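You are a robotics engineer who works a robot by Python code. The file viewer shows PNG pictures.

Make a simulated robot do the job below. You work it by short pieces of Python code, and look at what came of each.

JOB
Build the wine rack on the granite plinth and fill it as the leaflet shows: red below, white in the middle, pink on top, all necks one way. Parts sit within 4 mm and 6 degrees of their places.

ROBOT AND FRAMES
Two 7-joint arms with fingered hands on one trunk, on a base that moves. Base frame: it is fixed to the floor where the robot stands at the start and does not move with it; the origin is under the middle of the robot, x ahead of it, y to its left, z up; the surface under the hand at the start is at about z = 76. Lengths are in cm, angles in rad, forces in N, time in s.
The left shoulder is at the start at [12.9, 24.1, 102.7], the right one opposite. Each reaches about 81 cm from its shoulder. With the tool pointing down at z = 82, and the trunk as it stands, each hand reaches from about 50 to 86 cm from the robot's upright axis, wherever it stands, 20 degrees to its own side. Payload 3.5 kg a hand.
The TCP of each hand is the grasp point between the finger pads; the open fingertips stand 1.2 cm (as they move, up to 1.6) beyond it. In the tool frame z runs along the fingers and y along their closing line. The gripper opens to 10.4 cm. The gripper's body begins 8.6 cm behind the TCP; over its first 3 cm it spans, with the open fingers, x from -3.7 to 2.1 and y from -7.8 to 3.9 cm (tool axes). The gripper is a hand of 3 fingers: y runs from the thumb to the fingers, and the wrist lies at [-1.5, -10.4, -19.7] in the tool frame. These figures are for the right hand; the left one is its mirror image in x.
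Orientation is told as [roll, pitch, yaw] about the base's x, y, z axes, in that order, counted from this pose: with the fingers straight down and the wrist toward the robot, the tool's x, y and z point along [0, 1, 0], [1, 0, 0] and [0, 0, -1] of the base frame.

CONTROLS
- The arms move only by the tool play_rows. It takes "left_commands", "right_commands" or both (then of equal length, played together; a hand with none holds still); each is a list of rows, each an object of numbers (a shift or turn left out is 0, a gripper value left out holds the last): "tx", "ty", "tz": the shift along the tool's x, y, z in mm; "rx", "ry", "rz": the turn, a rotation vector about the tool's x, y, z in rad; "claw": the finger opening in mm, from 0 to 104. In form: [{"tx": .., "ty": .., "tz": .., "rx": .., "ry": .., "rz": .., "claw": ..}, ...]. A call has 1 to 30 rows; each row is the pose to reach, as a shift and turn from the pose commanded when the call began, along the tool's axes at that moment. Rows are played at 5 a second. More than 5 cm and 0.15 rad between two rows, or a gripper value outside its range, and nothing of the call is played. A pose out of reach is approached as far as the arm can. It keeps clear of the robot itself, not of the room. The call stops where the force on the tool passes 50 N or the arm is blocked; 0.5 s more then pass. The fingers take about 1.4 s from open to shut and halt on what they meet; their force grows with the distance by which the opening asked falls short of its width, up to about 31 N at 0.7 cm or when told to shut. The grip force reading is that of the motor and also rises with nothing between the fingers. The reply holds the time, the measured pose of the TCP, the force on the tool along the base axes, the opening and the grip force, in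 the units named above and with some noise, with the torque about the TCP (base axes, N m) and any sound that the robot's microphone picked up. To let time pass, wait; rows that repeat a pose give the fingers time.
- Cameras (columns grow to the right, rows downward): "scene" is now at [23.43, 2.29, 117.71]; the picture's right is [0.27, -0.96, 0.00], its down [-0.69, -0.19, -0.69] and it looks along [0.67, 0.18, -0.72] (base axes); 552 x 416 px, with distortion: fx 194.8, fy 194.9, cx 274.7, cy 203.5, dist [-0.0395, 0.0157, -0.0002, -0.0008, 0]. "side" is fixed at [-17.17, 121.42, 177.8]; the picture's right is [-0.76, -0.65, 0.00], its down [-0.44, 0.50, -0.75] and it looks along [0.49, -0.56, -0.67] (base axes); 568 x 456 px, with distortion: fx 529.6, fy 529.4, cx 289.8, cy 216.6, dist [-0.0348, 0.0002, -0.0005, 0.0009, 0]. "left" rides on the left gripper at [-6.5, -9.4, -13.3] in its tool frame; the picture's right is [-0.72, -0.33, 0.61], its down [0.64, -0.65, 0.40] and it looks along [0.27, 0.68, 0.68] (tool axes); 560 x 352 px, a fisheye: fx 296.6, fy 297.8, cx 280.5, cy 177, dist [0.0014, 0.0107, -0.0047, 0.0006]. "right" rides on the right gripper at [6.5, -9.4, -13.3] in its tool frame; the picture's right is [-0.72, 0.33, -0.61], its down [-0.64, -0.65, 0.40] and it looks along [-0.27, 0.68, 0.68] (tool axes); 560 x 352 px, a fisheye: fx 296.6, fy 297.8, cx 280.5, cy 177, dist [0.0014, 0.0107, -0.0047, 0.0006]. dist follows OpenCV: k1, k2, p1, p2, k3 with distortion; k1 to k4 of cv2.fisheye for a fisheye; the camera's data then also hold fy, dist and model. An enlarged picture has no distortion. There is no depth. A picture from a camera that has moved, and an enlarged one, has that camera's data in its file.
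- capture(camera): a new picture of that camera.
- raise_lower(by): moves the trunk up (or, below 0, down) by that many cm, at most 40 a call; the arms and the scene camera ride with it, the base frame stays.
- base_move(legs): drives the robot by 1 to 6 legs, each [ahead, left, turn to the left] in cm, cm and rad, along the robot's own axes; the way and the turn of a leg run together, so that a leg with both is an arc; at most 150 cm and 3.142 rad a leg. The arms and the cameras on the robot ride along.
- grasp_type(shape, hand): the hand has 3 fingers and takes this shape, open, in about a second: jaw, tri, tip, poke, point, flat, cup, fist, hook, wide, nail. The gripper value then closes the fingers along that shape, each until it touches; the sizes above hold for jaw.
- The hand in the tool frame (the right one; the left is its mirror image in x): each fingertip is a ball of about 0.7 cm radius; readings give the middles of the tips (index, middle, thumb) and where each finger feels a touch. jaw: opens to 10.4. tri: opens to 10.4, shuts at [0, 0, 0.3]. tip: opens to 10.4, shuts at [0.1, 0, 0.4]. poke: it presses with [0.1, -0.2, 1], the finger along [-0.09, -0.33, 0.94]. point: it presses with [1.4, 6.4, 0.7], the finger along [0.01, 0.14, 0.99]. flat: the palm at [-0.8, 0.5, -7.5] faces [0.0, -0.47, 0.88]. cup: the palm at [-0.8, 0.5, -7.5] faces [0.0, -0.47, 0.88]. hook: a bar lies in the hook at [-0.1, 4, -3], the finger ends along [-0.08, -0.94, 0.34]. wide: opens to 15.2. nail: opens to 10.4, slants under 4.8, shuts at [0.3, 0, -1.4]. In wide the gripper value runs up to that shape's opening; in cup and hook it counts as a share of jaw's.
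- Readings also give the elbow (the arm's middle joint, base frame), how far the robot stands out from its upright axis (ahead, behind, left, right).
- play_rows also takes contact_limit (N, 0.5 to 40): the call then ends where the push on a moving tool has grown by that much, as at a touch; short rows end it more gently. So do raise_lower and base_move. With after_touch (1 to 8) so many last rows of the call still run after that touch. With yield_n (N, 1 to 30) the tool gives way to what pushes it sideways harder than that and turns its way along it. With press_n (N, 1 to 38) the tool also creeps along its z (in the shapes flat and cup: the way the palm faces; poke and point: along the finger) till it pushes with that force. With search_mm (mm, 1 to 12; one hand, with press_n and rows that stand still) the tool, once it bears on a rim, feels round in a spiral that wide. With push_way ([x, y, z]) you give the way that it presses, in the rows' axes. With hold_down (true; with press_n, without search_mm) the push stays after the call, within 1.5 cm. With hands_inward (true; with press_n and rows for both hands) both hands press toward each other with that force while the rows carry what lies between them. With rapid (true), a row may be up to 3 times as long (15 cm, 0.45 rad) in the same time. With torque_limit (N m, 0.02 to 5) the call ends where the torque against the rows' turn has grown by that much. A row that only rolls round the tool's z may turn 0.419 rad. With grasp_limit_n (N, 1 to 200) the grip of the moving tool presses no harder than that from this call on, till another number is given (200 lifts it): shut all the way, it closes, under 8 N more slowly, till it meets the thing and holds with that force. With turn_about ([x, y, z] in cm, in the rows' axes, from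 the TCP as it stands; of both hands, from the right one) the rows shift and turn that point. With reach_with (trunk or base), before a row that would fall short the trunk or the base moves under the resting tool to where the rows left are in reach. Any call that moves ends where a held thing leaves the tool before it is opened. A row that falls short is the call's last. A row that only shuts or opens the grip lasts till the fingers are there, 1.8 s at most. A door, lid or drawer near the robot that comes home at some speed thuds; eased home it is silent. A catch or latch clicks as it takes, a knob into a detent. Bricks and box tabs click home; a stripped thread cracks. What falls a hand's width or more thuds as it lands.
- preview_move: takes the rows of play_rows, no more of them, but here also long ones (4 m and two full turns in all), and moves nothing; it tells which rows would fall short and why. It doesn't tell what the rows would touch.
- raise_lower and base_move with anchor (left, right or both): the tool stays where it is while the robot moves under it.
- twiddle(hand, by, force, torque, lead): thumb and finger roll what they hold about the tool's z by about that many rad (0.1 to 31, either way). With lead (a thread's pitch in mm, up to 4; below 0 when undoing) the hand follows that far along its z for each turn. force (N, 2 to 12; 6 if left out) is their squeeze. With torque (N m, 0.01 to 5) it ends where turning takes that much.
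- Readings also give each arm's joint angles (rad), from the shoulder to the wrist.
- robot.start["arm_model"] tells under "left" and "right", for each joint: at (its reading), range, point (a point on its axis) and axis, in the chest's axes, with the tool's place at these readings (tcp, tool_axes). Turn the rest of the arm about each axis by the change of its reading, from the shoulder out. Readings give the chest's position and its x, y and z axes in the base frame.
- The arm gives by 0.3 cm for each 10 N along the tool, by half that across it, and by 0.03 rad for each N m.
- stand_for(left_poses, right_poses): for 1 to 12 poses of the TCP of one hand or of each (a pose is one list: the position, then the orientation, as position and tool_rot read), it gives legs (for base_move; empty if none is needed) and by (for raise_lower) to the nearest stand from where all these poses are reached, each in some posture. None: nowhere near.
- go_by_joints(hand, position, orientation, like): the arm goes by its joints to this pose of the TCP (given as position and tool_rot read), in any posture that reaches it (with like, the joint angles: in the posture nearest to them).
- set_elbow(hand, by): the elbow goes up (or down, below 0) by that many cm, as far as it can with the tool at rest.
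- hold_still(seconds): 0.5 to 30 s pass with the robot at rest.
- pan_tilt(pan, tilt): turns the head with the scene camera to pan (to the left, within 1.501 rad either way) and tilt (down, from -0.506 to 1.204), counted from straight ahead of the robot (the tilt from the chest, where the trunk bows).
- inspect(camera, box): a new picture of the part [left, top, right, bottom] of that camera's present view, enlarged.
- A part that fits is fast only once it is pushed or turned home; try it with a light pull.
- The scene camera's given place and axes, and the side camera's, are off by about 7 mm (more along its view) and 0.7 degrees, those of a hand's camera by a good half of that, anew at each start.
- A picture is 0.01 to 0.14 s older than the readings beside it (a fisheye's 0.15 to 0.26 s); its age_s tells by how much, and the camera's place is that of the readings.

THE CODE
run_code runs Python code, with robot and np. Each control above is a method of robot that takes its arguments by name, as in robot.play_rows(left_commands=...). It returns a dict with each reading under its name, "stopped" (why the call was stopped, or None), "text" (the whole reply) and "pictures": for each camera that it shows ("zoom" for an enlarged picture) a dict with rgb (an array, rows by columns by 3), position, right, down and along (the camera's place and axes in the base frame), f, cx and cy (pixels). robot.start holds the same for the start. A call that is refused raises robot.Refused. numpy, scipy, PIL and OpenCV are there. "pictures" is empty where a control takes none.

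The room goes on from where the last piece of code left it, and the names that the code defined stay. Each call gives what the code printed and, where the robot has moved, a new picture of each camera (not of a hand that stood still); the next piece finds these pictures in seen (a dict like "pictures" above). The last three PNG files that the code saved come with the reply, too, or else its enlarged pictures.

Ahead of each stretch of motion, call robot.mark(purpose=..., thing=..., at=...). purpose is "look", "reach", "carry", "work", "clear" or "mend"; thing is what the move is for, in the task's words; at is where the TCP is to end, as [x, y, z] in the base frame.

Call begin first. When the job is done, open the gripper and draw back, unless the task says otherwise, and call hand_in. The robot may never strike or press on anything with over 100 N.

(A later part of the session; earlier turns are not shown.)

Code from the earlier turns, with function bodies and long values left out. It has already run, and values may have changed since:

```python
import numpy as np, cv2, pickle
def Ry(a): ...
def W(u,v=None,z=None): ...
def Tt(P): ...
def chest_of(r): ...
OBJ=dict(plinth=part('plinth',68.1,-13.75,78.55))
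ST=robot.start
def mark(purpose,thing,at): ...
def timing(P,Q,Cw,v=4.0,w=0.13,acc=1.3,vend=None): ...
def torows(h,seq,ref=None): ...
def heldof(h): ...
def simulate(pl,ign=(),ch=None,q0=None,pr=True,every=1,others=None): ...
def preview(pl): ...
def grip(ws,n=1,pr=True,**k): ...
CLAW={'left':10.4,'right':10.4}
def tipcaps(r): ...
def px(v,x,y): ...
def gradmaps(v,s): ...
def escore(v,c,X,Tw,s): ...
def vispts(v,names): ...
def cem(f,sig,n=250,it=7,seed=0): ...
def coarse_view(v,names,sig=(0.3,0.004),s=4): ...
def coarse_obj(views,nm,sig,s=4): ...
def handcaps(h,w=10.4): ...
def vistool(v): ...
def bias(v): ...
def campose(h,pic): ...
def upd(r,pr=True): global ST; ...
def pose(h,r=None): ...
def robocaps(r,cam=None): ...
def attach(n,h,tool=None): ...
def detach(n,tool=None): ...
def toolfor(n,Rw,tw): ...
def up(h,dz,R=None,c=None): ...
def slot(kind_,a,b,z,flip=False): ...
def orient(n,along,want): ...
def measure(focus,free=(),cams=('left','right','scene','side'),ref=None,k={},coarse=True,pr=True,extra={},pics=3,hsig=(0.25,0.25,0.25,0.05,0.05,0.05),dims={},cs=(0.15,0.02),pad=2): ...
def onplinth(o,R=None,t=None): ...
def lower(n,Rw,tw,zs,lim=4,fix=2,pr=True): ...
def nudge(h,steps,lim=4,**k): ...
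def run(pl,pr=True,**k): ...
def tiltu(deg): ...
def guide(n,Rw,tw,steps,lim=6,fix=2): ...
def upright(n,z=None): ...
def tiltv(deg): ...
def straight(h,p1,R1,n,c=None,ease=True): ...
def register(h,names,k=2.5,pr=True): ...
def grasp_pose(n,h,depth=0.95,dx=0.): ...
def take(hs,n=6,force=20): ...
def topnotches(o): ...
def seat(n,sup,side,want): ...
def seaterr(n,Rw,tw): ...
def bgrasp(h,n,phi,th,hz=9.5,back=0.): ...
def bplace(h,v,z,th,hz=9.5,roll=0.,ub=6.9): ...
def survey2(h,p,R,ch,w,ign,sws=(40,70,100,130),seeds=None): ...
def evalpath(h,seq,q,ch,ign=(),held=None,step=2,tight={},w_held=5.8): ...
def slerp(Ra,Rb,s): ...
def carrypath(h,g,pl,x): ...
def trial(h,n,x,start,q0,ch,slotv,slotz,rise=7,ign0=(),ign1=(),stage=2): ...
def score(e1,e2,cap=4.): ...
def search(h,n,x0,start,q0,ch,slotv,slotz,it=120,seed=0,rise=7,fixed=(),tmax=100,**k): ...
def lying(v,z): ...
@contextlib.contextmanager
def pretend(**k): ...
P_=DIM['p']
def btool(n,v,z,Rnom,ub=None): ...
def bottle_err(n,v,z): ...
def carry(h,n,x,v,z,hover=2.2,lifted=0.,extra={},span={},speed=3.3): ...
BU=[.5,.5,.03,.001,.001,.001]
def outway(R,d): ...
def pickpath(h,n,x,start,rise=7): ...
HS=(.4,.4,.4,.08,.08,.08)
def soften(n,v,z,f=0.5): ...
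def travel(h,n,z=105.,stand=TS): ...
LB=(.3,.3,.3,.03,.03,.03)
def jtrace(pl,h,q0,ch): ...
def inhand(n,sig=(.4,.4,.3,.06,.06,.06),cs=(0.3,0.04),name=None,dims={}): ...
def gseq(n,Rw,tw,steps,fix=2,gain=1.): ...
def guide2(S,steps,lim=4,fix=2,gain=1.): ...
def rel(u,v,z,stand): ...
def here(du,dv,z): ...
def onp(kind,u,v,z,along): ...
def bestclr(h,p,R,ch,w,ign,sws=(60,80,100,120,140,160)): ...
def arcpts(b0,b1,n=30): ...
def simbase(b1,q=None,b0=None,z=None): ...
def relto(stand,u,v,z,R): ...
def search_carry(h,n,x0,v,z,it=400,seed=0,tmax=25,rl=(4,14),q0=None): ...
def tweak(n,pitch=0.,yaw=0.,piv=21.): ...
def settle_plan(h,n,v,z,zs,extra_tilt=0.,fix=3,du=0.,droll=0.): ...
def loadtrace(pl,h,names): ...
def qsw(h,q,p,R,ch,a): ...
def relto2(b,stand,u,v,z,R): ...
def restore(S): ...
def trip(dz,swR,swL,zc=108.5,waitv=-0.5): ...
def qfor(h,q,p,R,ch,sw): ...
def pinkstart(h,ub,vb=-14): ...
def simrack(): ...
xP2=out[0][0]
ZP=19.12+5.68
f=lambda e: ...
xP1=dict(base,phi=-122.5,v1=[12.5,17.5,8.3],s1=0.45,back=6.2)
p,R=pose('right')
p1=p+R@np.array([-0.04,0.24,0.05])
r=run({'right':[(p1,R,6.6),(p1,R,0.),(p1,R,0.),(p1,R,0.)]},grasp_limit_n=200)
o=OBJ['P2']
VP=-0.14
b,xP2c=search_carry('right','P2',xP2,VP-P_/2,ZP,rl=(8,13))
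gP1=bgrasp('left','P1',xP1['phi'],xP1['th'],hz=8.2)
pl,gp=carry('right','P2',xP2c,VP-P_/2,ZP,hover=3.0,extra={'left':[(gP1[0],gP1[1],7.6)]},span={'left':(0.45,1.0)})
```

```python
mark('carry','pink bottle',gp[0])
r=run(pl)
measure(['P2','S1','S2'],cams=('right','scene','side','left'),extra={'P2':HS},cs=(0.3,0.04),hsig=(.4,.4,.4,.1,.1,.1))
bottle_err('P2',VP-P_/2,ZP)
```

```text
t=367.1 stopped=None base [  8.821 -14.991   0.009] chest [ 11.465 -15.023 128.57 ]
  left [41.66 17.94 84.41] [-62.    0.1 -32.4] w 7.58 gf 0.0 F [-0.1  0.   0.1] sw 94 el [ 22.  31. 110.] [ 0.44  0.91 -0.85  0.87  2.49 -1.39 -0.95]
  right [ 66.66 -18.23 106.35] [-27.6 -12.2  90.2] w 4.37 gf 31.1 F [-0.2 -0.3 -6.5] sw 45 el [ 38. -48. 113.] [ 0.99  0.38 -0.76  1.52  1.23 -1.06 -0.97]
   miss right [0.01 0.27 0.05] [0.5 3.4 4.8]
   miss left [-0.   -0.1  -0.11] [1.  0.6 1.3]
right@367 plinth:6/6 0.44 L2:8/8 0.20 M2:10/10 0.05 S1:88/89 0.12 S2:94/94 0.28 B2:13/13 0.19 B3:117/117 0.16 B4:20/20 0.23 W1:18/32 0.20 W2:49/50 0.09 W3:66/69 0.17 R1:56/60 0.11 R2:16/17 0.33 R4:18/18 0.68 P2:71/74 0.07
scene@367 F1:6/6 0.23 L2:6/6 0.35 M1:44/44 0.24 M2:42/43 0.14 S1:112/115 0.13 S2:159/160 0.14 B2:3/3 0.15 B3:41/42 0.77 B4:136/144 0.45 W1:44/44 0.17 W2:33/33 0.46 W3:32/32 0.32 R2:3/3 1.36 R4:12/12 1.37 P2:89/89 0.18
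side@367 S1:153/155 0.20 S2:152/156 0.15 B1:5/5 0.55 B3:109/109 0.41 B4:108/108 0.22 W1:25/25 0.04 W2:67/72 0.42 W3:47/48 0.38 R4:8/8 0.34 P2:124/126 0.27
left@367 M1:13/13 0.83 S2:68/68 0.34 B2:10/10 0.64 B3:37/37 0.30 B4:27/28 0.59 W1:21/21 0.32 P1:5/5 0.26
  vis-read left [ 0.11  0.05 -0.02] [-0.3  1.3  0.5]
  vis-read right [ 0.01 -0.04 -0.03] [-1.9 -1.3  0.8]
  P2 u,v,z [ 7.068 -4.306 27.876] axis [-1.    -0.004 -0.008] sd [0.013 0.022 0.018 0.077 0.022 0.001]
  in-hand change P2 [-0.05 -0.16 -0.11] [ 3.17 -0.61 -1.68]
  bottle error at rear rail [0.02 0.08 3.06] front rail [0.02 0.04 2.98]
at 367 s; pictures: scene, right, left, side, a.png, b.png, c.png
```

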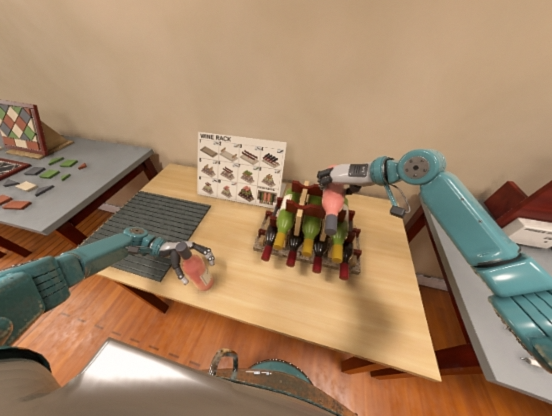

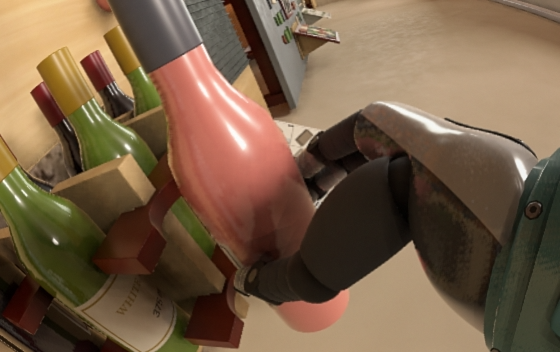

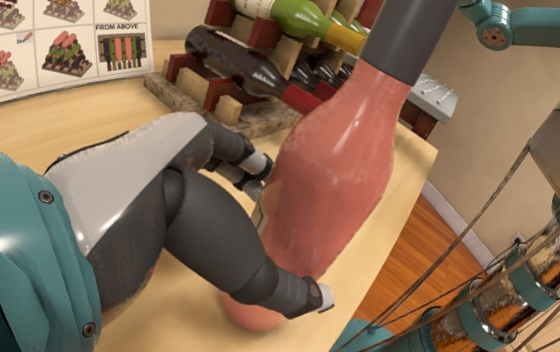

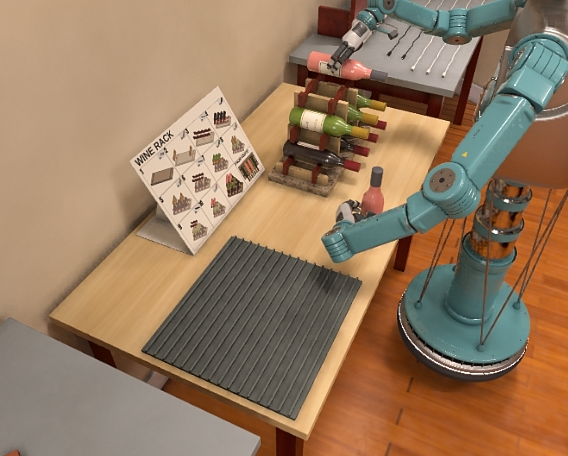

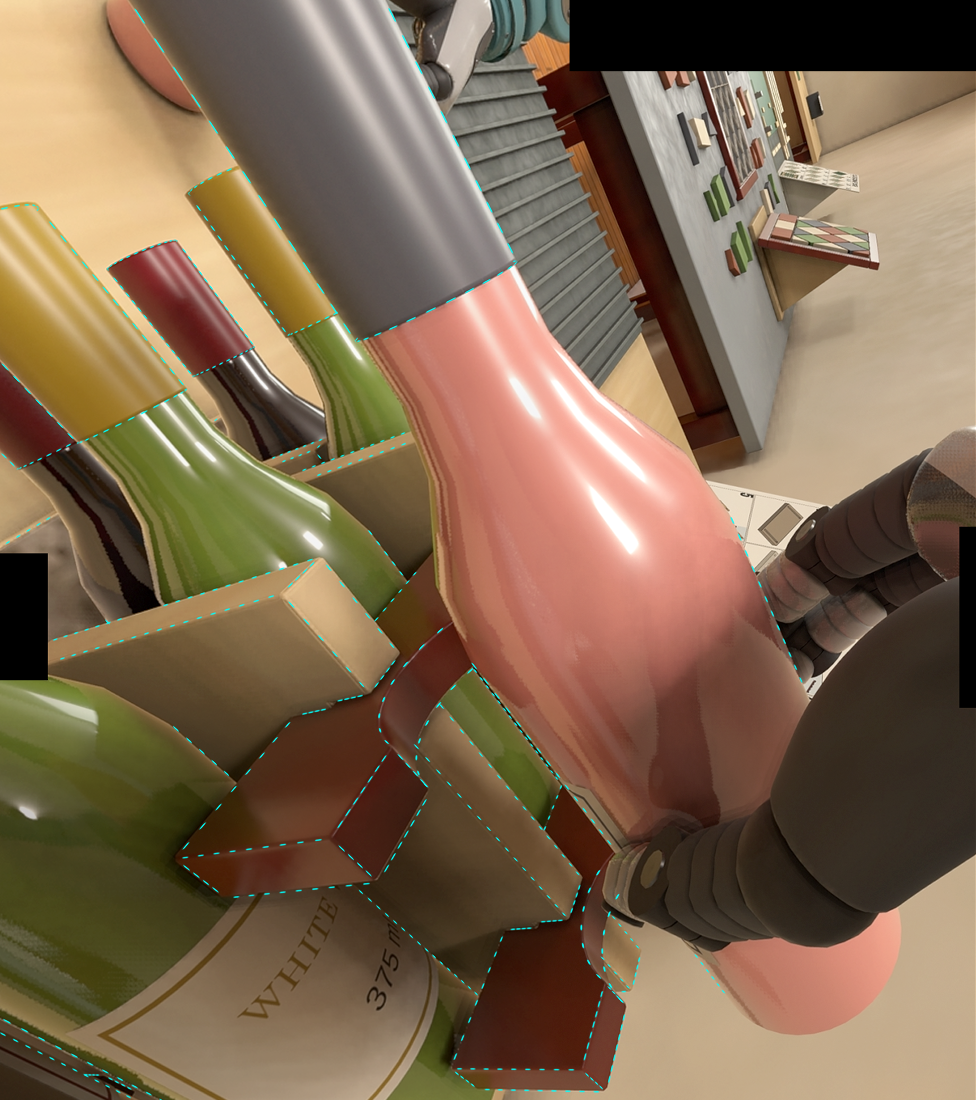

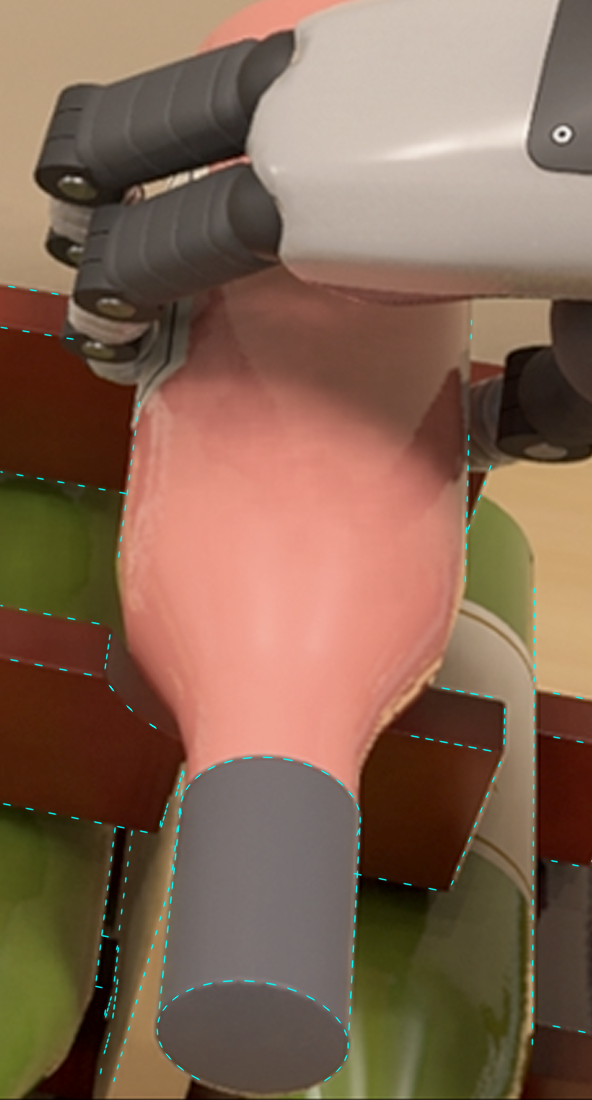

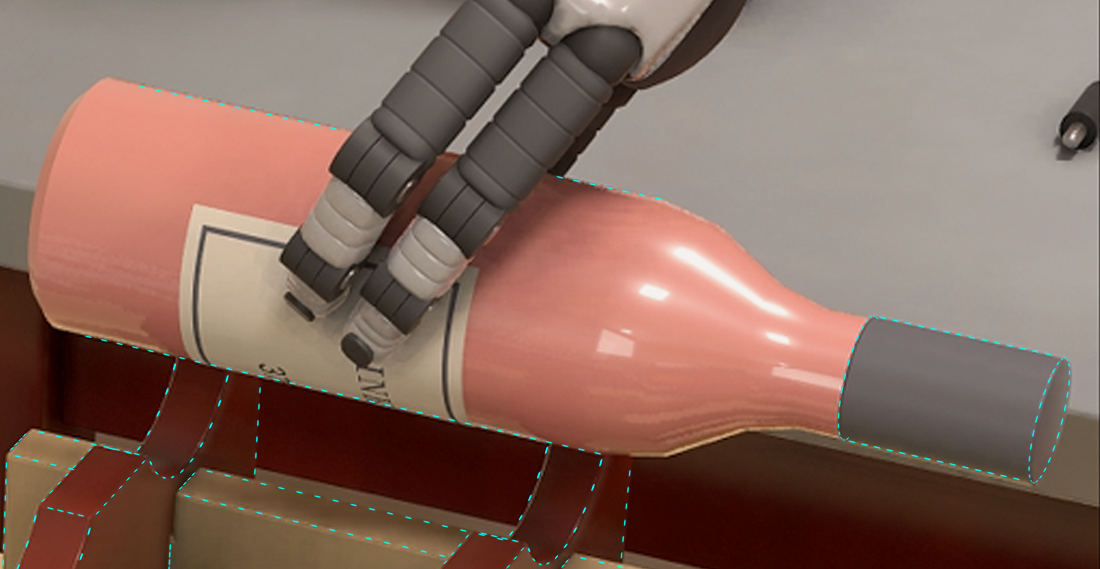

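```python
pl=settle_plan('right','P2',VP-P_/2,ZP,[2.5,2.0,1.55,1.1,0.75,0.5,0.3,0.15,0.02,-0.1,-0.2,-0.3],fix=3,du=-0.03)
q,mn,er=simulate(pl,ign=('P2',))
mark('carry','pink bottle',pl['right'][-1][0])
r=run(pl,contact_limit=6.5)
measure(['P2','S1','S2'],cams=('right','scene','side'),extra={'P2':HS},pics=3)
bottle_err('P2',VP-P_/2,ZP)
measure(['P1'],free=['P1'],cams=('left','scene','side'),extra={'P1':BU},pics=0)
p,R=pose('left');o=OBJ['P1'];print('P1 in tool',(R.T@(o['t']+o['R'][:,2]*8.2-p)).round(2),(R.T@o['R'][:,2]).round(3))
print('wanted',(gP1[1].T@(o['t']+o['R'][:,2]*8.2-gP1[0])).round(2))
```

```text
rows 12 | r.load-S2 -0.2@11, r.load-S1 -0.1@11, r.load-B3 0.2@11, r.th2-S2 2.0@11, r.th3-S2 2.1@9, r.th3-B3 2.7@11, r.load-W2 4.1@11, r.load-W3 4.1@11, r.mid3-S1 4.2@11
   right ikerr 0.00 end [ 0.94  0.38 -0.77  1.47  1.23 -1.01 -1.03] sw 45 margin [1.98 0.78 1.8  1.01 1.63 0.95 1.97] maxstep 0.01
t=369.9 stopped=None base [  8.821 -14.991   0.009] chest [ 11.433 -15.025 128.58 ]
  left [41.65 17.94 84.41] [-62.    0.1 -32.4] w 7.58 gf 0.1 F [-0.5 -0.2  0. ] sw 94 el [ 22.  31. 110.] [ 0.44  0.91 -0.85  0.87  2.49 -1.39 -0.95]
  right [ 66.41 -18.41 103.2 ] [-27.3 -12.1  90. ] w 4.37 gf 31.1 F [ 0.9 -0.1 -1.2] sw 45 el [ 37. -48. 111.] [ 0.94  0.38 -0.77  1.49  1.23 -1.02 -1.02]
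   miss right [-0.22 -0.07  0.19] [ 0.6 -1.3  2. ]
right@370 L2:7/7 0.12 M2:5/5 0.06 S1:60/61 0.16 S2:75/75 0.33 B2:8/8 0.33 B3:46/46 0.14 B4:5/5 0.27 W2:46/47 0.13 W3:37/40 0.22 R1:32/34 0.06 R2:6/6 0.07 R4:14/14 0.55 P2:62/64 0.06
scene@370 F1:15/15 0.15 L1:14/14 0.28 L2:6/6 0.30 M1:67/67 0.17 M2:44/44 0.13 S1:102/106 0.21 S2:142/144 0.26 B2:24/24 0.16 B3:38/42 0.93 B4:144/155 0.48 W1:57/57 0.35 W2:32/32 0.44 W3:52/52 0.30 R2:8/8 0.90 R4:17/17 0.76 P2:93/93 0.20
side@370 S1:119/123 0.20 S2:121/126 0.28 B1:5/5 0.33 B3:75/76 0.25 B4:108/108 0.30 W1:25/25 0.11 W2:71/72 0.45 W3:48/49 0.36 R4:8/8 0.30 P2:113/116 0.28
  vis-read right [0.12 0.06 0.03] [-1.1 -2.4  0.8]
  P2 u,v,z [ 6.94  -4.348 24.755] axis [-1.    -0.006 -0.003] sd [0.013 0.024 0.019 0.077 0.023 0.001]
  in-hand change P2 [-0.01  0.04  0.  ] [ 0.51  0.08 -0.45]
  bottle error at rear rail [-0.11  0.03 -0.05] front rail [-0.11 -0.02 -0.08]
left@370 plinth:57/59 0.25 F2:59/61 0.22 L1:74/75 0.19 L2:21/21 0.20 M1:92/92 0.32 M2:65/66 0.28 S2:67/67 0.31 B1:21/21 0.51 B2:63/66 0.24 B3:52/54 0.44 B4:44/47 0.50 W1:85/89 0.26 W3:11/11 0.24 R1:87/91 0.53 R2:22/22 0.31 R3:13/13 0.52 P1:72/74 0.07
scene@370 P1:125/125 0.20
side@370 R1:25/25 0.35 P1:85/86 0.15
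  vis-read left [ 0.12  0.06 -0.04] [0.6 0.6 0.5]
  P1 u,v,z [-26.738  31.837  -2.101] axis [ 0.001 -0.001  1.   ] sd [0.024 0.034 0.02  0.001 0.001 0.001]
P1 in tool [-0.06 -0.21  0.4 ] [-0.882 -0.    -0.47 ]
wanted [ 0.09 -0.1   0.44]
at 370 s; pictures: scene, right, side, a.png, b.png, c.png
```

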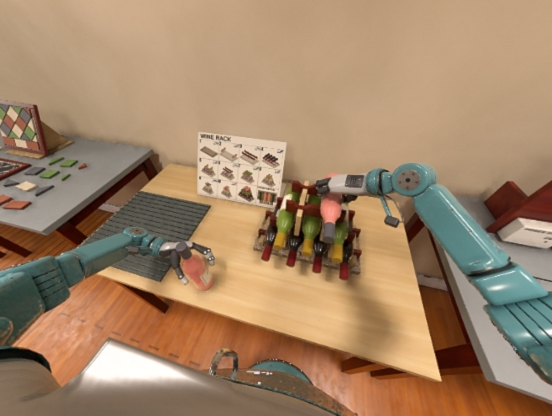

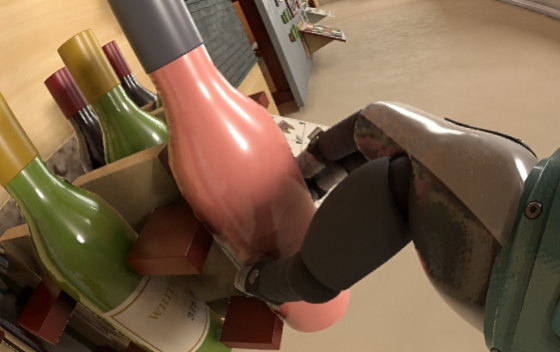

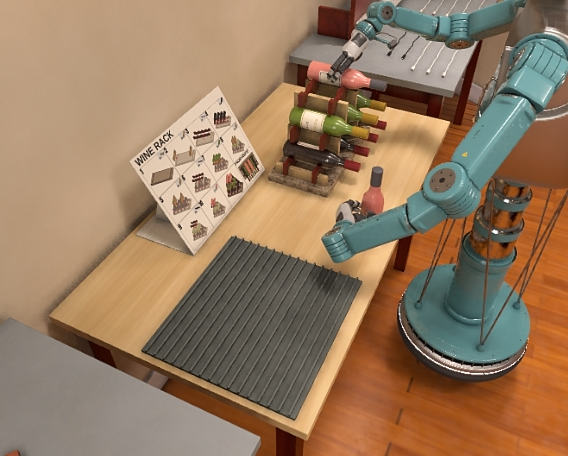

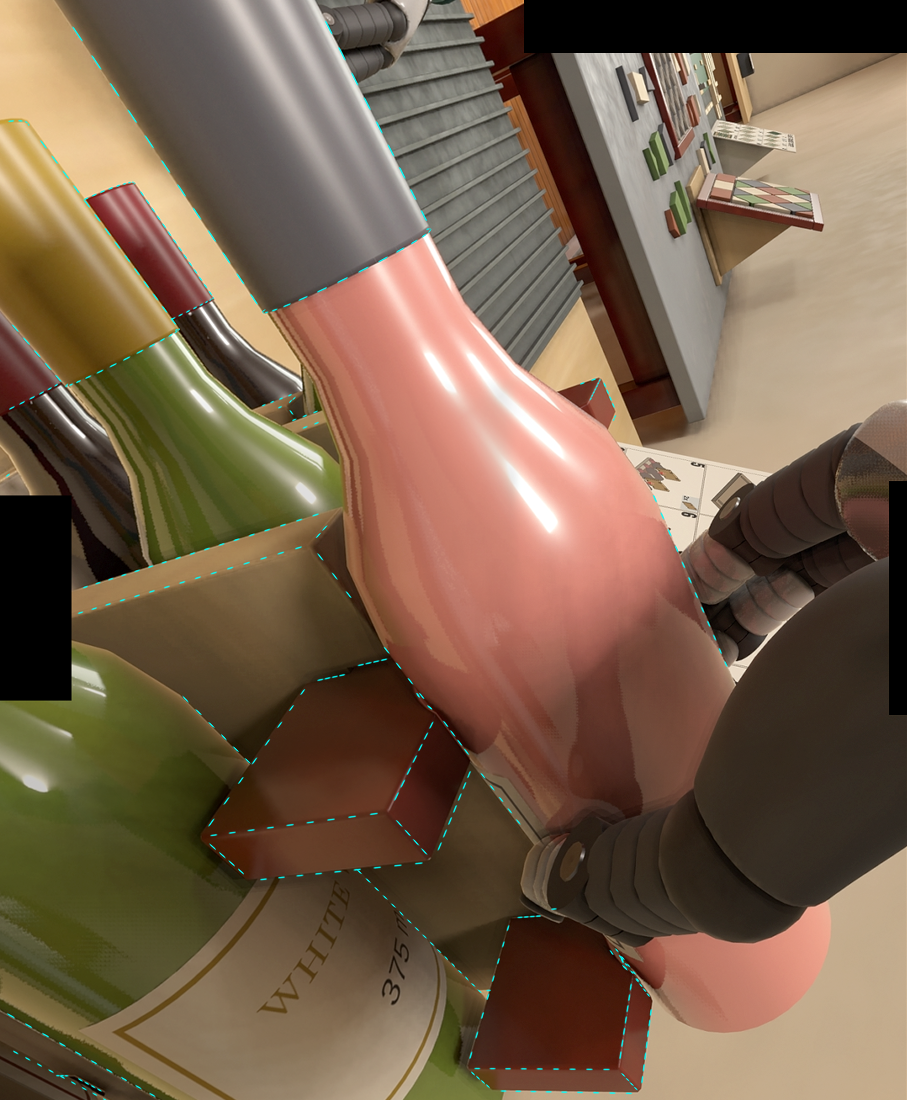

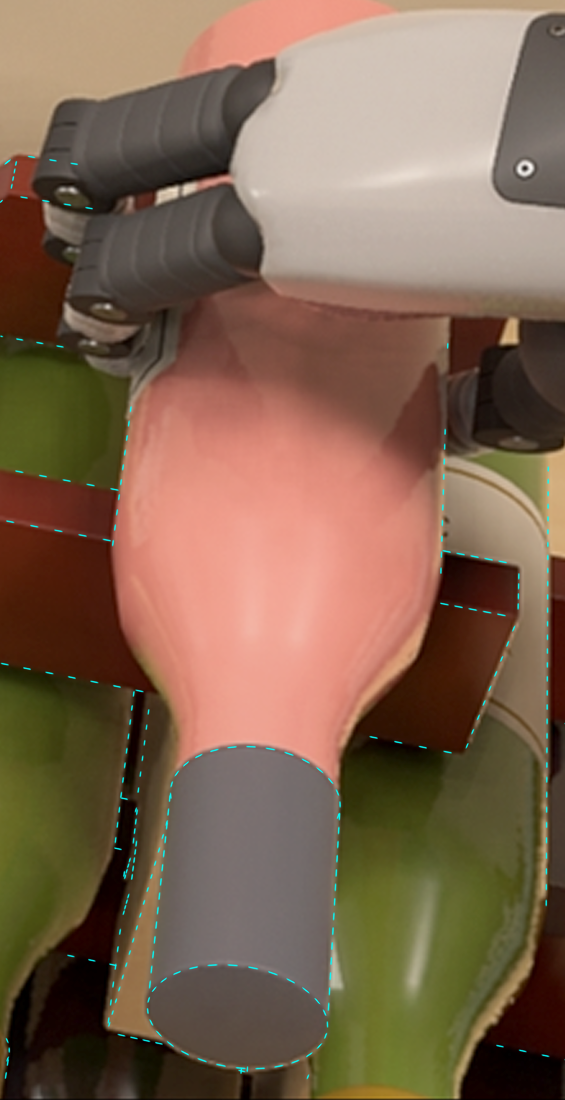

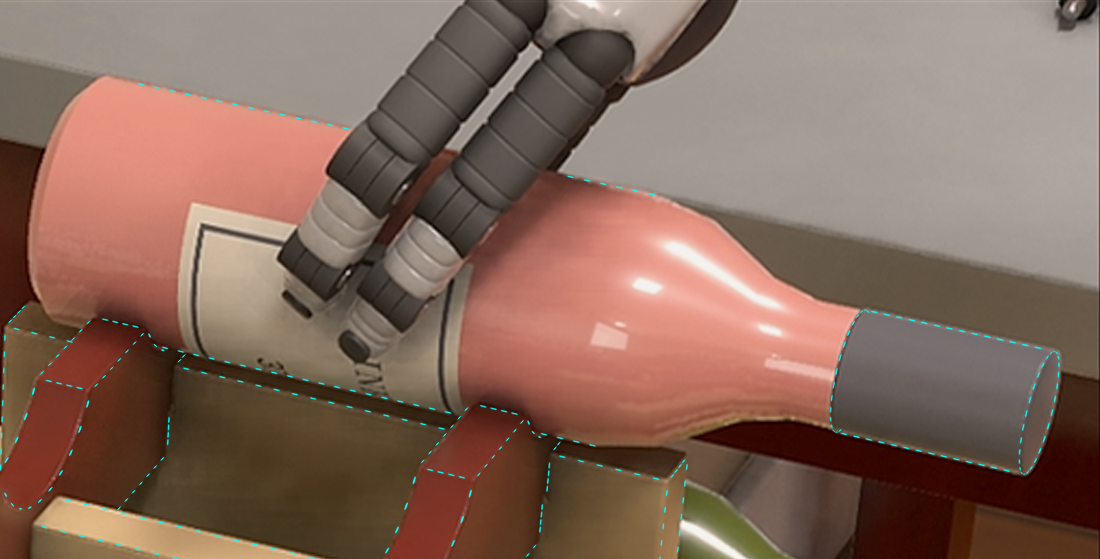

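```python
detach('P2')
p,R=pose('left');p1=p+R@np.array([-0.1,-0.17,0.]);pr_,Rr_=pose('right');pr_=pr_+[0,0,0.0]
mark('reach','pink bottle',p1)
r=run({'left':[(p1,R,6.6),(p1,R,0.),(p1,R,0.),(p1,R,0.)],'right':[(pr_,Rr_,CLAW['right'])]+[(pr_,Rr_,7.0)]*3},grasp_limit_n=200)
print(r['left_grip_force'],r['left_grip_width'],r['left_fingertips'],r.get('left_touch'),CLAW)
if r['left_grip_force']<28:
    grip({'left':0},n=2,grasp_limit_n=200)
measure(['P1'],free=['P1'],cams=('left','scene','side'),extra={'P1':BU},pics=0)
attach('P1','left');o=OBJ['P1'];print(o['t'].round(2),o['R'][:,2].round(3))
measure(['P2','S1','S2'],free=['P2'],cams=('right','scene','side'),extra={'P2':LB},pics=1)
```

```text
t=371.9 stopped=None base [  8.821 -14.991   0.009] chest [ 11.411 -15.029 128.58 ]
  left [41.44 17.95 84.58] [-61.9  -0.  -32.6] w 4.53 gf 30.8 F [ 0.1 -1.4  0.5] sw 94 el [ 22.  32. 110.] [ 0.43  0.92 -0.85  0.88  2.5  -1.38 -0.95]
  right [ 66.51 -18.42 102.98] [-27.3 -12.2  90.1] w 7.2 gf 0.0 F [ 0.2 -0.2  0.3] sw 45 el [ 37. -48. 111.] [ 0.94  0.38 -0.77  1.49  1.23 -1.01 -1.03]
   miss left [-0.16 -0.1   0.12] [-1.1 -1.8 -3.8]
   miss right [-0.03 -0.08 -0.25] [ 2.2  0.8 -0.5]
   note: ['left_mean force: [-0.02, -0.18, 0.19]', 'right_mean force: [-0.25, -0.28, -0.22]']
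30.8 4.53 [[-0.57, 3.06, 0.41], [1.08, 3.17, 0.3], [-0.01, -3.44, 0.27]] [[-0.6, 2.76, 0.42], [1.08, 2.72, 0.4], [0.09, -3.0, 0.29]] {'left': 0.0, 'right': 7.0}
left@372 plinth:56/59 0.18 F2:56/60 0.18 L1:75/75 0.21 L2:21/21 0.21 M1:92/92 0.34 M2:65/66 0.26 S2:63/63 0.38 B1:22/22 0.41 B2:63/65 0.21 B3:52/54 0.37 B4:47/47 0.53 W1:79/82 0.27 W3:9/9 0.21 R1:88/89 0.41 R2:22/22 0.31 R3:8/8 0.65 P1:71/73 0.08 P2:4/4 0.31
scene@372 P1:106/107 0.19
side@372 R1:24/24 0.37 P1:85/85 0.14
  vis-read left [ 0.08  0.09 -0.06] [1.2 1.4 2.1]
  P1 u,v,z [-26.753  31.765  -2.099] axis [0.002 0.002 1.   ] sd [0.024 0.035 0.02  0.001 0.001 0.001]
[7.32 0.04 4.3 ] [-0.881 -0.001 -0.473]
right@372 L2:7/7 0.04 M2:5/5 0.16 S1:44/44 0.10 S2:72/72 0.27 B2:8/8 0.28 B3:38/38 0.07 B4:5/5 0.27 W2:43/44 0.12 W3:33/36 0.17 R1:30/32 0.08 R2:5/5 0.17 R4:13/13 0.51 P2:59/61 0.06
scene@372 F1:14/14 0.16 L1:11/11 0.27 L2:6/6 0.30 M1:62/62 0.19 M2:43/44 0.10 S1:94/100 0.22 S2:141/144 0.27 B2:22/22 0.15 B3:32/33 0.86 B4:142/152 0.48 W1:56/56 0.35 W2:30/30 0.38 W3:49/50 0.28 R2:8/8 0.93 R4:15/16 1.20 P2:101/101 0.20
side@372 S1:123/125 0.22 S2:121/126 0.39 B1:5/5 0.32 B3:74/76 0.24 B4:108/108 0.29 W1:25/25 0.10 W2:71/72 0.43 W3:48/49 0.34 R4:8/8 0.30 P2:114/115 0.28
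  vis-read right [-0.03  0.07  0.05] [-1.3 -1.2 -0.6]
  P2 u,v,z [ 6.948 -4.394 24.724] axis [-1.    -0.002 -0.001] sd [0.013 0.025 0.02  0.029 0.008 0.001]
at 372 s; pictures: scene, right, left, side, a.png
```

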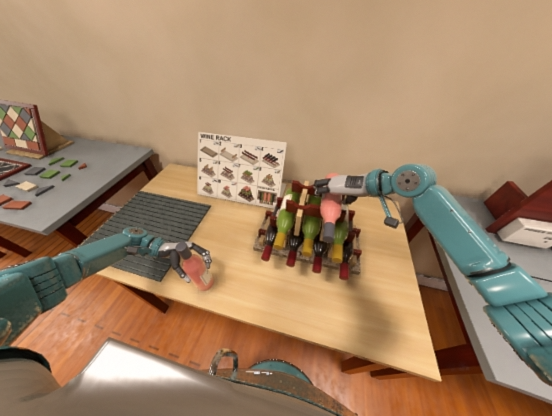

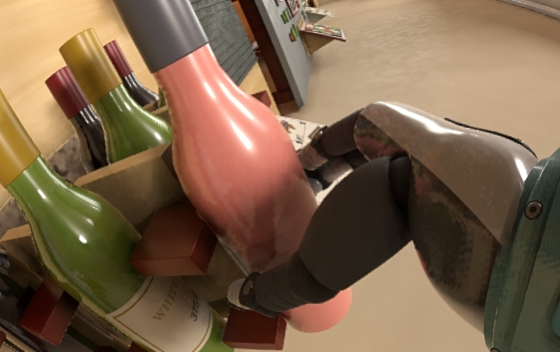

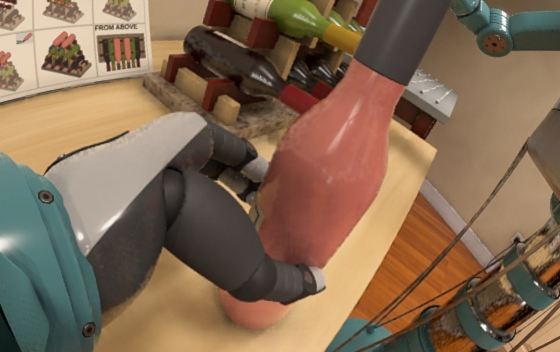

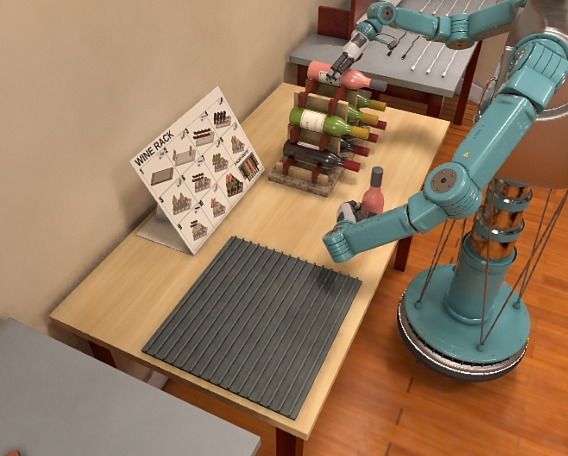

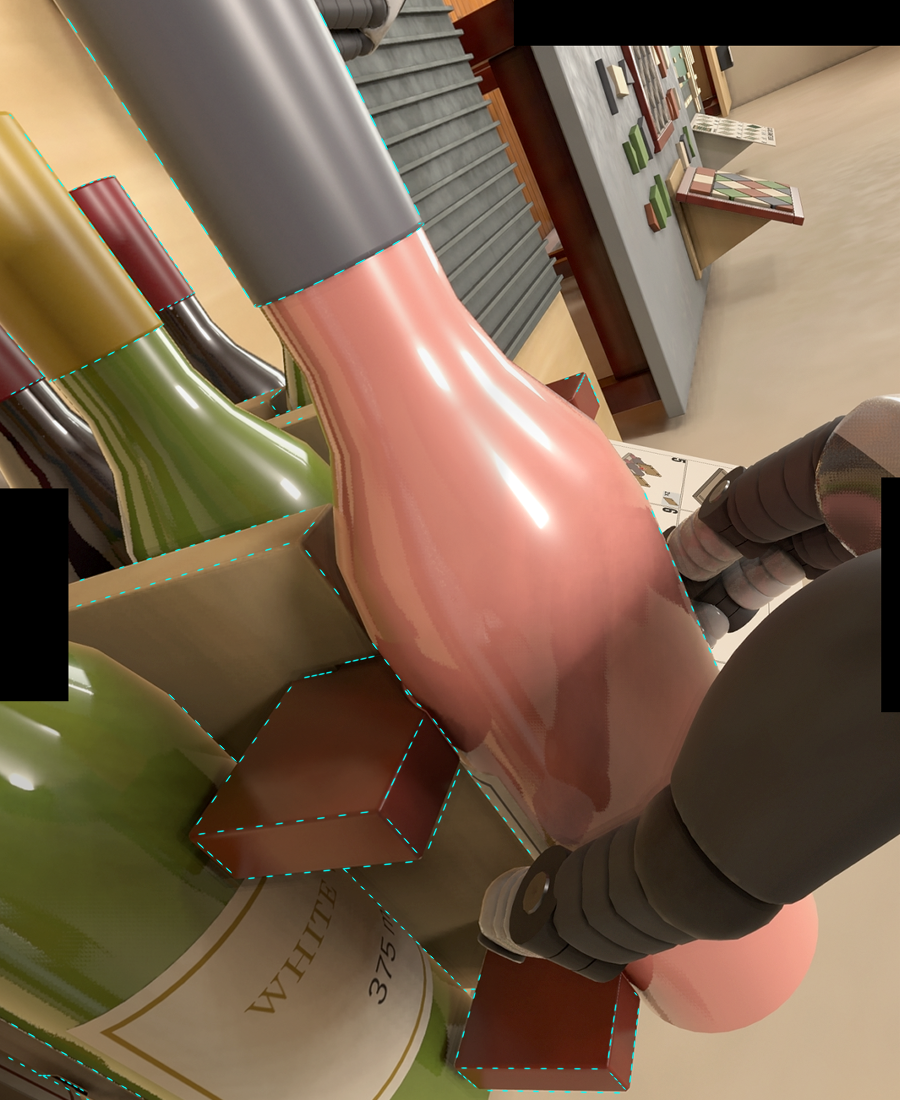

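```python
ZP=24.73
pR,RR=pose('right')
a0=pR+outway(RR,6.5);restR=W(56,-40,107)
x=dict(xP1)
for v2,lift in ((x['v2'],x['lift']),([-1.6,5.4,12.5],7),([-3,5,12],7)):
    x2=dict(x,v2=v2,lift=lift)
    pl,gp=carry('left','P1',x2,VP+P_/2,ZP,hover=3.0,extra={'right':[(a0,RR,7.0),(restR,RR,7.0)]},span={'right':(0,0.7)})
    q,mn,er=simulate(pl)
    print(loadtrace(pl,'left',['S1','S2','B4','W1','R1','M1','P2']))
for x_,y_ in zip(pl['left'],pl['right']): print(Tt(x_[0]).round(1),Tt(x_[1]@OBJ['P1']['R'][:,2]).round(2),Tt(y_[0]).round(1))
print(jtrace(pl,'left',ST['left_joint angles'],chest_of(ST)).round(2))
```

```text
rows 22 | r.th3-P2 0.4@0, l.load-table 0.7@0, r.th3-S2 2.1@0, l.load-S1 2.3@21, l.load-S2 2.3@21, l.idx3-P2 2.4@21, r.idx3-P2 2.8@4, l.load-P2 3.3@21, l.load-B4 3.4@21
   left ikerr 0.00 end [ 1.14  0.51 -1.01  1.51  1.4  -0.9  -0.95] sw 61 margin [1.55 0.91 1.56 0.78 0.33 0.62 2.05] maxstep 0.14
   right ikerr 0.01 end [ 0.53  1.04 -0.34  1.91  1.73 -1.08 -1.25] sw 62 margin [1.69 0.79 1.8  0.6  1.13 0.87 1.75] maxstep 0.08
[17.4 17.3 17.1 16.  14.5 13.7 13.8 14.6 14.5 14.  13.5 10.9  8.5  6.4  4.9  4.1  3.1  3.1  3.3  3.1  2.6  2.3]
rows 23 | r.th3-P2 0.4@0, l.load-table 0.7@0, r.th3-S2 2.0@0, l.load-S1 2.3@22, l.load-S2 2.3@22, l.idx3-P2 2.4@22, r.idx3-P2 2.7@3, l.load-P2 3.3@22, l.load-B4 3.4@22
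   left ikerr 0.00 end [ 1.13  0.51 -1.    1.51  1.39 -0.9  -0.96] sw 60 margin [1.54 0.91 1.56 0.77 0.31 0.62 2.05] maxstep 0.14
   right ikerr 0.01 end [ 0.53  1.04 -0.34  1.91  1.73 -1.08 -1.25] sw 62 margin [1.69 0.78 1.8  0.6  1.13 0.87 1.75] maxstep 0.07
[17.4 17.4 17.3 16.9 15.6 14.7 14.4 15.  15.1 15.1 15.1 13.4 10.9  8.6  6.7  5.3  4.6  3.4  3.4  3.5  3.1  2.6  2.3]
rows 22 | r.th3-P2 0.4@0, l.load-table 0.7@0, r.th3-S2 2.1@0, l.load-S1 2.3@21, l.load-S2 2.3@21, l.idx3-P2 2.4@21, r.idx3-P2 2.8@4, l.load-P2 3.3@21, l.load-B4 3.4@21
   left ikerr 0.00 end [ 1.13  0.51 -1.    1.51  1.39 -0.91 -0.96] sw 60 margin [1.54 0.91 1.57 0.71 0.31 0.63 2.05] maxstep 0.15
   right ikerr 0.01 end [ 0.53  1.04 -0.34  1.91  1.73 -1.08 -1.25] sw 62 margin [1.69 0.79 1.8  0.6  1.13 0.87 1.75] maxstep 0.08
[17.4 17.4 17.3 16.7 15.4 14.5 14.4 15.1 14.7 15.  14.2 11.6  8.9  6.8  5.2  4.3  3.6  3.3  3.4  3.2  2.6  2.3]
[41.5 18.  85.2] [0. 0. 1.] [ 66.5 -18.5 103.5]
[41.5 18.  86.8] [0. 0. 1.] [ 66.5 -18.7 104.7]
[41.6 18.  89.2] [-0.  0.  1.] [ 66.5 -19.1 106.4]
[42.1 17.5 92.3] [-0.04 -0.01  1.  ] [ 66.1 -20.2 108.6]
[43.2 16.4 95.2] [-0.13 -0.05  0.99] [ 65.  -22.6 109. ]
[44.5 15.2 97.9] [-0.23 -0.08  0.97] [ 63.7 -25.1 108.8]
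[ 45.8  14.  100.7] [-0.32 -0.11  0.94] [ 62.4 -27.6 108.5]
[ 47.1  12.8 103.4] [-0.42 -0.14  0.9 ] [ 61.1 -30.1 108.2]
[ 48.4  11.6 106.2] [-0.51 -0.15  0.85] [ 59.9 -32.4 107.9]
[ 49.7  10.4 109. ] [-0.6  -0.16  0.79] [ 58.9 -34.5 107.7]
[ 51.2   8.9 111.1] [-0.68 -0.17  0.72] [ 58.  -36.2 107.4]
[ 53.    6.8 111.4] [-0.75 -0.17  0.64] [ 57.2 -37.6 107.3]
[ 55.    4.3 110.9] [-0.82 -0.16  0.56] [ 56.7 -38.7 107.2]
[ 57.    1.9 110.5] [-0.87 -0.14  0.47] [ 56.3 -39.5 107.1]
[ 59.   -0.5 110. ] [-0.92 -0.13  0.37] [ 56.  -39.9 107. ]
[ 61.   -3.  109.5] [-0.96 -0.1   0.28] [ 56. -40. 107.]
[ 62.8  -5.2 109.1] [-0.98 -0.07  0.19] [ 56. -40. 107.]
[ 64.3  -7.  108.7] [-0.99 -0.05  0.11] [ 56. -40. 107.]
[ 65.5  -8.4 108.3] [-1.   -0.02  0.06] [ 56. -40. 107.]
[ 66.3  -9.3 107.5] [-1.   -0.01  0.02] [ 56. -40. 107.]
[ 66.6  -9.7 106.6] [-1.   -0.    0.01] [ 56. -40. 107.]
[ 66.7  -9.8 106.2] [-1.  0. -0.] [ 56. -40. 107.]
[[ 0.43  0.93 -0.85  0.9   2.5  -1.38 -0.94]
 [ 0.41  0.99 -0.84  1.    2.52 -1.35 -0.9 ]
 [ 0.39  1.06 -0.82  1.12  2.54 -1.31 -0.85]
 [ 0.39  1.14 -0.8   1.27  2.56 -1.25 -0.81]
 [ 0.41  1.2  -0.78  1.4   2.53 -1.19 -0.79]
 [ 0.46  1.24 -0.76  1.51  2.48 -1.14 -0.77]
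 [ 0.52  1.26 -0.74  1.6   2.43 -1.11 -0.73]
 [ 0.6   1.26 -0.72  1.68  2.36 -1.09 -0.69]
 [ 0.68  1.25 -0.71  1.73  2.29 -1.09 -0.65]
 [ 0.78  1.22 -0.7   1.77  2.21 -1.11 -0.61]
 [ 0.87  1.17 -0.7   1.8   2.12 -1.12 -0.58]
 [ 0.93  1.09 -0.72  1.8   2.02 -1.12 -0.58]
 [ 0.98  1.   -0.76  1.79  1.91 -1.1  -0.6 ]
 [ 1.02  0.91 -0.8   1.77  1.8  -1.08 -0.63]
 [ 1.06  0.83 -0.84  1.74  1.7  -1.06 -0.67]
 [ 1.09  0.74 -0.88  1.7   1.61 -1.03 -0.73]
 [ 1.12  0.67 -0.92  1.65  1.54 -1.01 -0.78]
 [ 1.14  0.61 -0.94  1.61  1.48 -0.98 -0.83]
 [ 1.15  0.56 -0.97  1.57  1.44 -0.96 -0.88]
 [ 1.15  0.53 -0.98  1.53  1.41 -0.93 -0.92]
 [ 1.14  0.51 -0.99  1.52  1.4  -0.91 -0.95]
 [ 1.13  0.51 -1.    1.51  1.39 -0.91 -0.96]]
at 372 s; pictures: none, as the robot has not moved
```

```python
pv=preview(pl)
if 'every row is in reach' in pv['text']:
    mark('carry','pink bottle',gp[0])
    r=run(pl)
    measure(['P1','P2','S1','S2'],cams=('left','scene','side','right'),extra={'P1':HS},cs=(0.3,0.04),hsig=(.4,.4,.4,.1,.1,.1))
    bottle_err('P1',VP+P_/2,ZP)
```

```text
preview: every row is in reach
left fingertips at the last pose, as now bent (base frame): [[67.5, 5.8, 106.4], [68.9, 6.3, 107.3], [66.2, 12.2, 105.5]]
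right fingertips at the last pose, as now bent (base frame): [[63.3, -18.9, 107.3], [64.8, -18.7, 108.0], [66.1, -26.9, 105.8]]
t=376.9 stopped=None base [  8.821 -14.991   0.009] chest [ 11.459 -14.97  128.41 ]
  left [ 66.76  -9.8  106.46] [ 28.2 -11.3 -89.7] w 4.32 gf 31.6 F [ 1.   0.5 -6.9] sw 60 el [ 38.  22. 117.] [ 1.14  0.51 -1.    1.51  1.4  -0.9  -0.94]
  right [ 55.94 -39.94 106.99] [-27.3 -12.2  90. ] w 7.2 gf 0.0 F [-0.  -0.1 -1.1] sw 63 el [ 23. -65. 115.] [ 0.54  1.05 -0.35  1.92  1.74 -1.07 -1.24]
   miss left [0.08 0.03 0.28] [-5.2 -0.1  3.4]
   miss right [-0.06  0.06 -0.01] [ 2.8  2.2 -0. ]
left@377 plinth:8/8 0.26 L2:8/8 0.16 M2:15/15 0.31 S1:86/86 0.20 S2:95/96 0.42 B1:15/15 0.22 B3:20/20 0.11 B4:110/113 0.40 W1:51/51 0.32 W2:30/32 0.48 W3:53/55 0.23 R1:18/18 0.35 R3:17/18 0.36 R4:55/60 0.14 P1:79/82 0.07 P2:45/47 0.14
scene@377 F1:15/15 0.15 L1:11/11 0.31 L2:6/6 0.37 M1:45/46 0.16 M2:26/26 0.14 S1:45/45 0.43 S2:93/94 0.21 B2:22/22 0.21 B3:38/42 0.90 B4:27/33 0.71 W1:33/33 0.32 W2:32/33 0.58 W3:38/38 0.46 R2:7/8 0.64 R4:16/16 0.90 P1:91/92 0.29 P2:135/136 0.21
side@377 S1:96/96 0.17 S2:83/84 0.46 B3:6/6 0.03 B4:85/85 0.25 W1:25/25 0.05 P1:49/49 0.20 P2:16/16 0.47
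right@377 M2:13/13 0.24 S1:48/48 0.27 S2:59/61 0.30 B1:6/6 0.56 B3:57/57 0.26 B4:20/20 0.39 W1:46/46 0.18 W2:38/38 0.18 W3:10/10 0.19 P1:82/82 0.22 P2:88/89 0.27
  vis-read left [ 0.2   0.02 -0.1 ] [0.5 1.1 2.4]
  vis-read right [ 0.07 -0.02 -0.02] [ 0.3 -0.9  0.7]
  P1 u,v,z [ 7.311  4.393 27.912] axis [-1.    -0.016 -0.007] sd [0.014 0.035 0.029 0.077 0.023 0.002]
  in-hand change P1 [ 0.   -0.18 -0.05] [1.27 0.58 0.15]
  bottle error at rear rail [0.26 0.24 3.16] front rail [0.26 0.09 3.09]
at 377 s; pictures: scene, right, left, side, a.png, b.png, c.png
```

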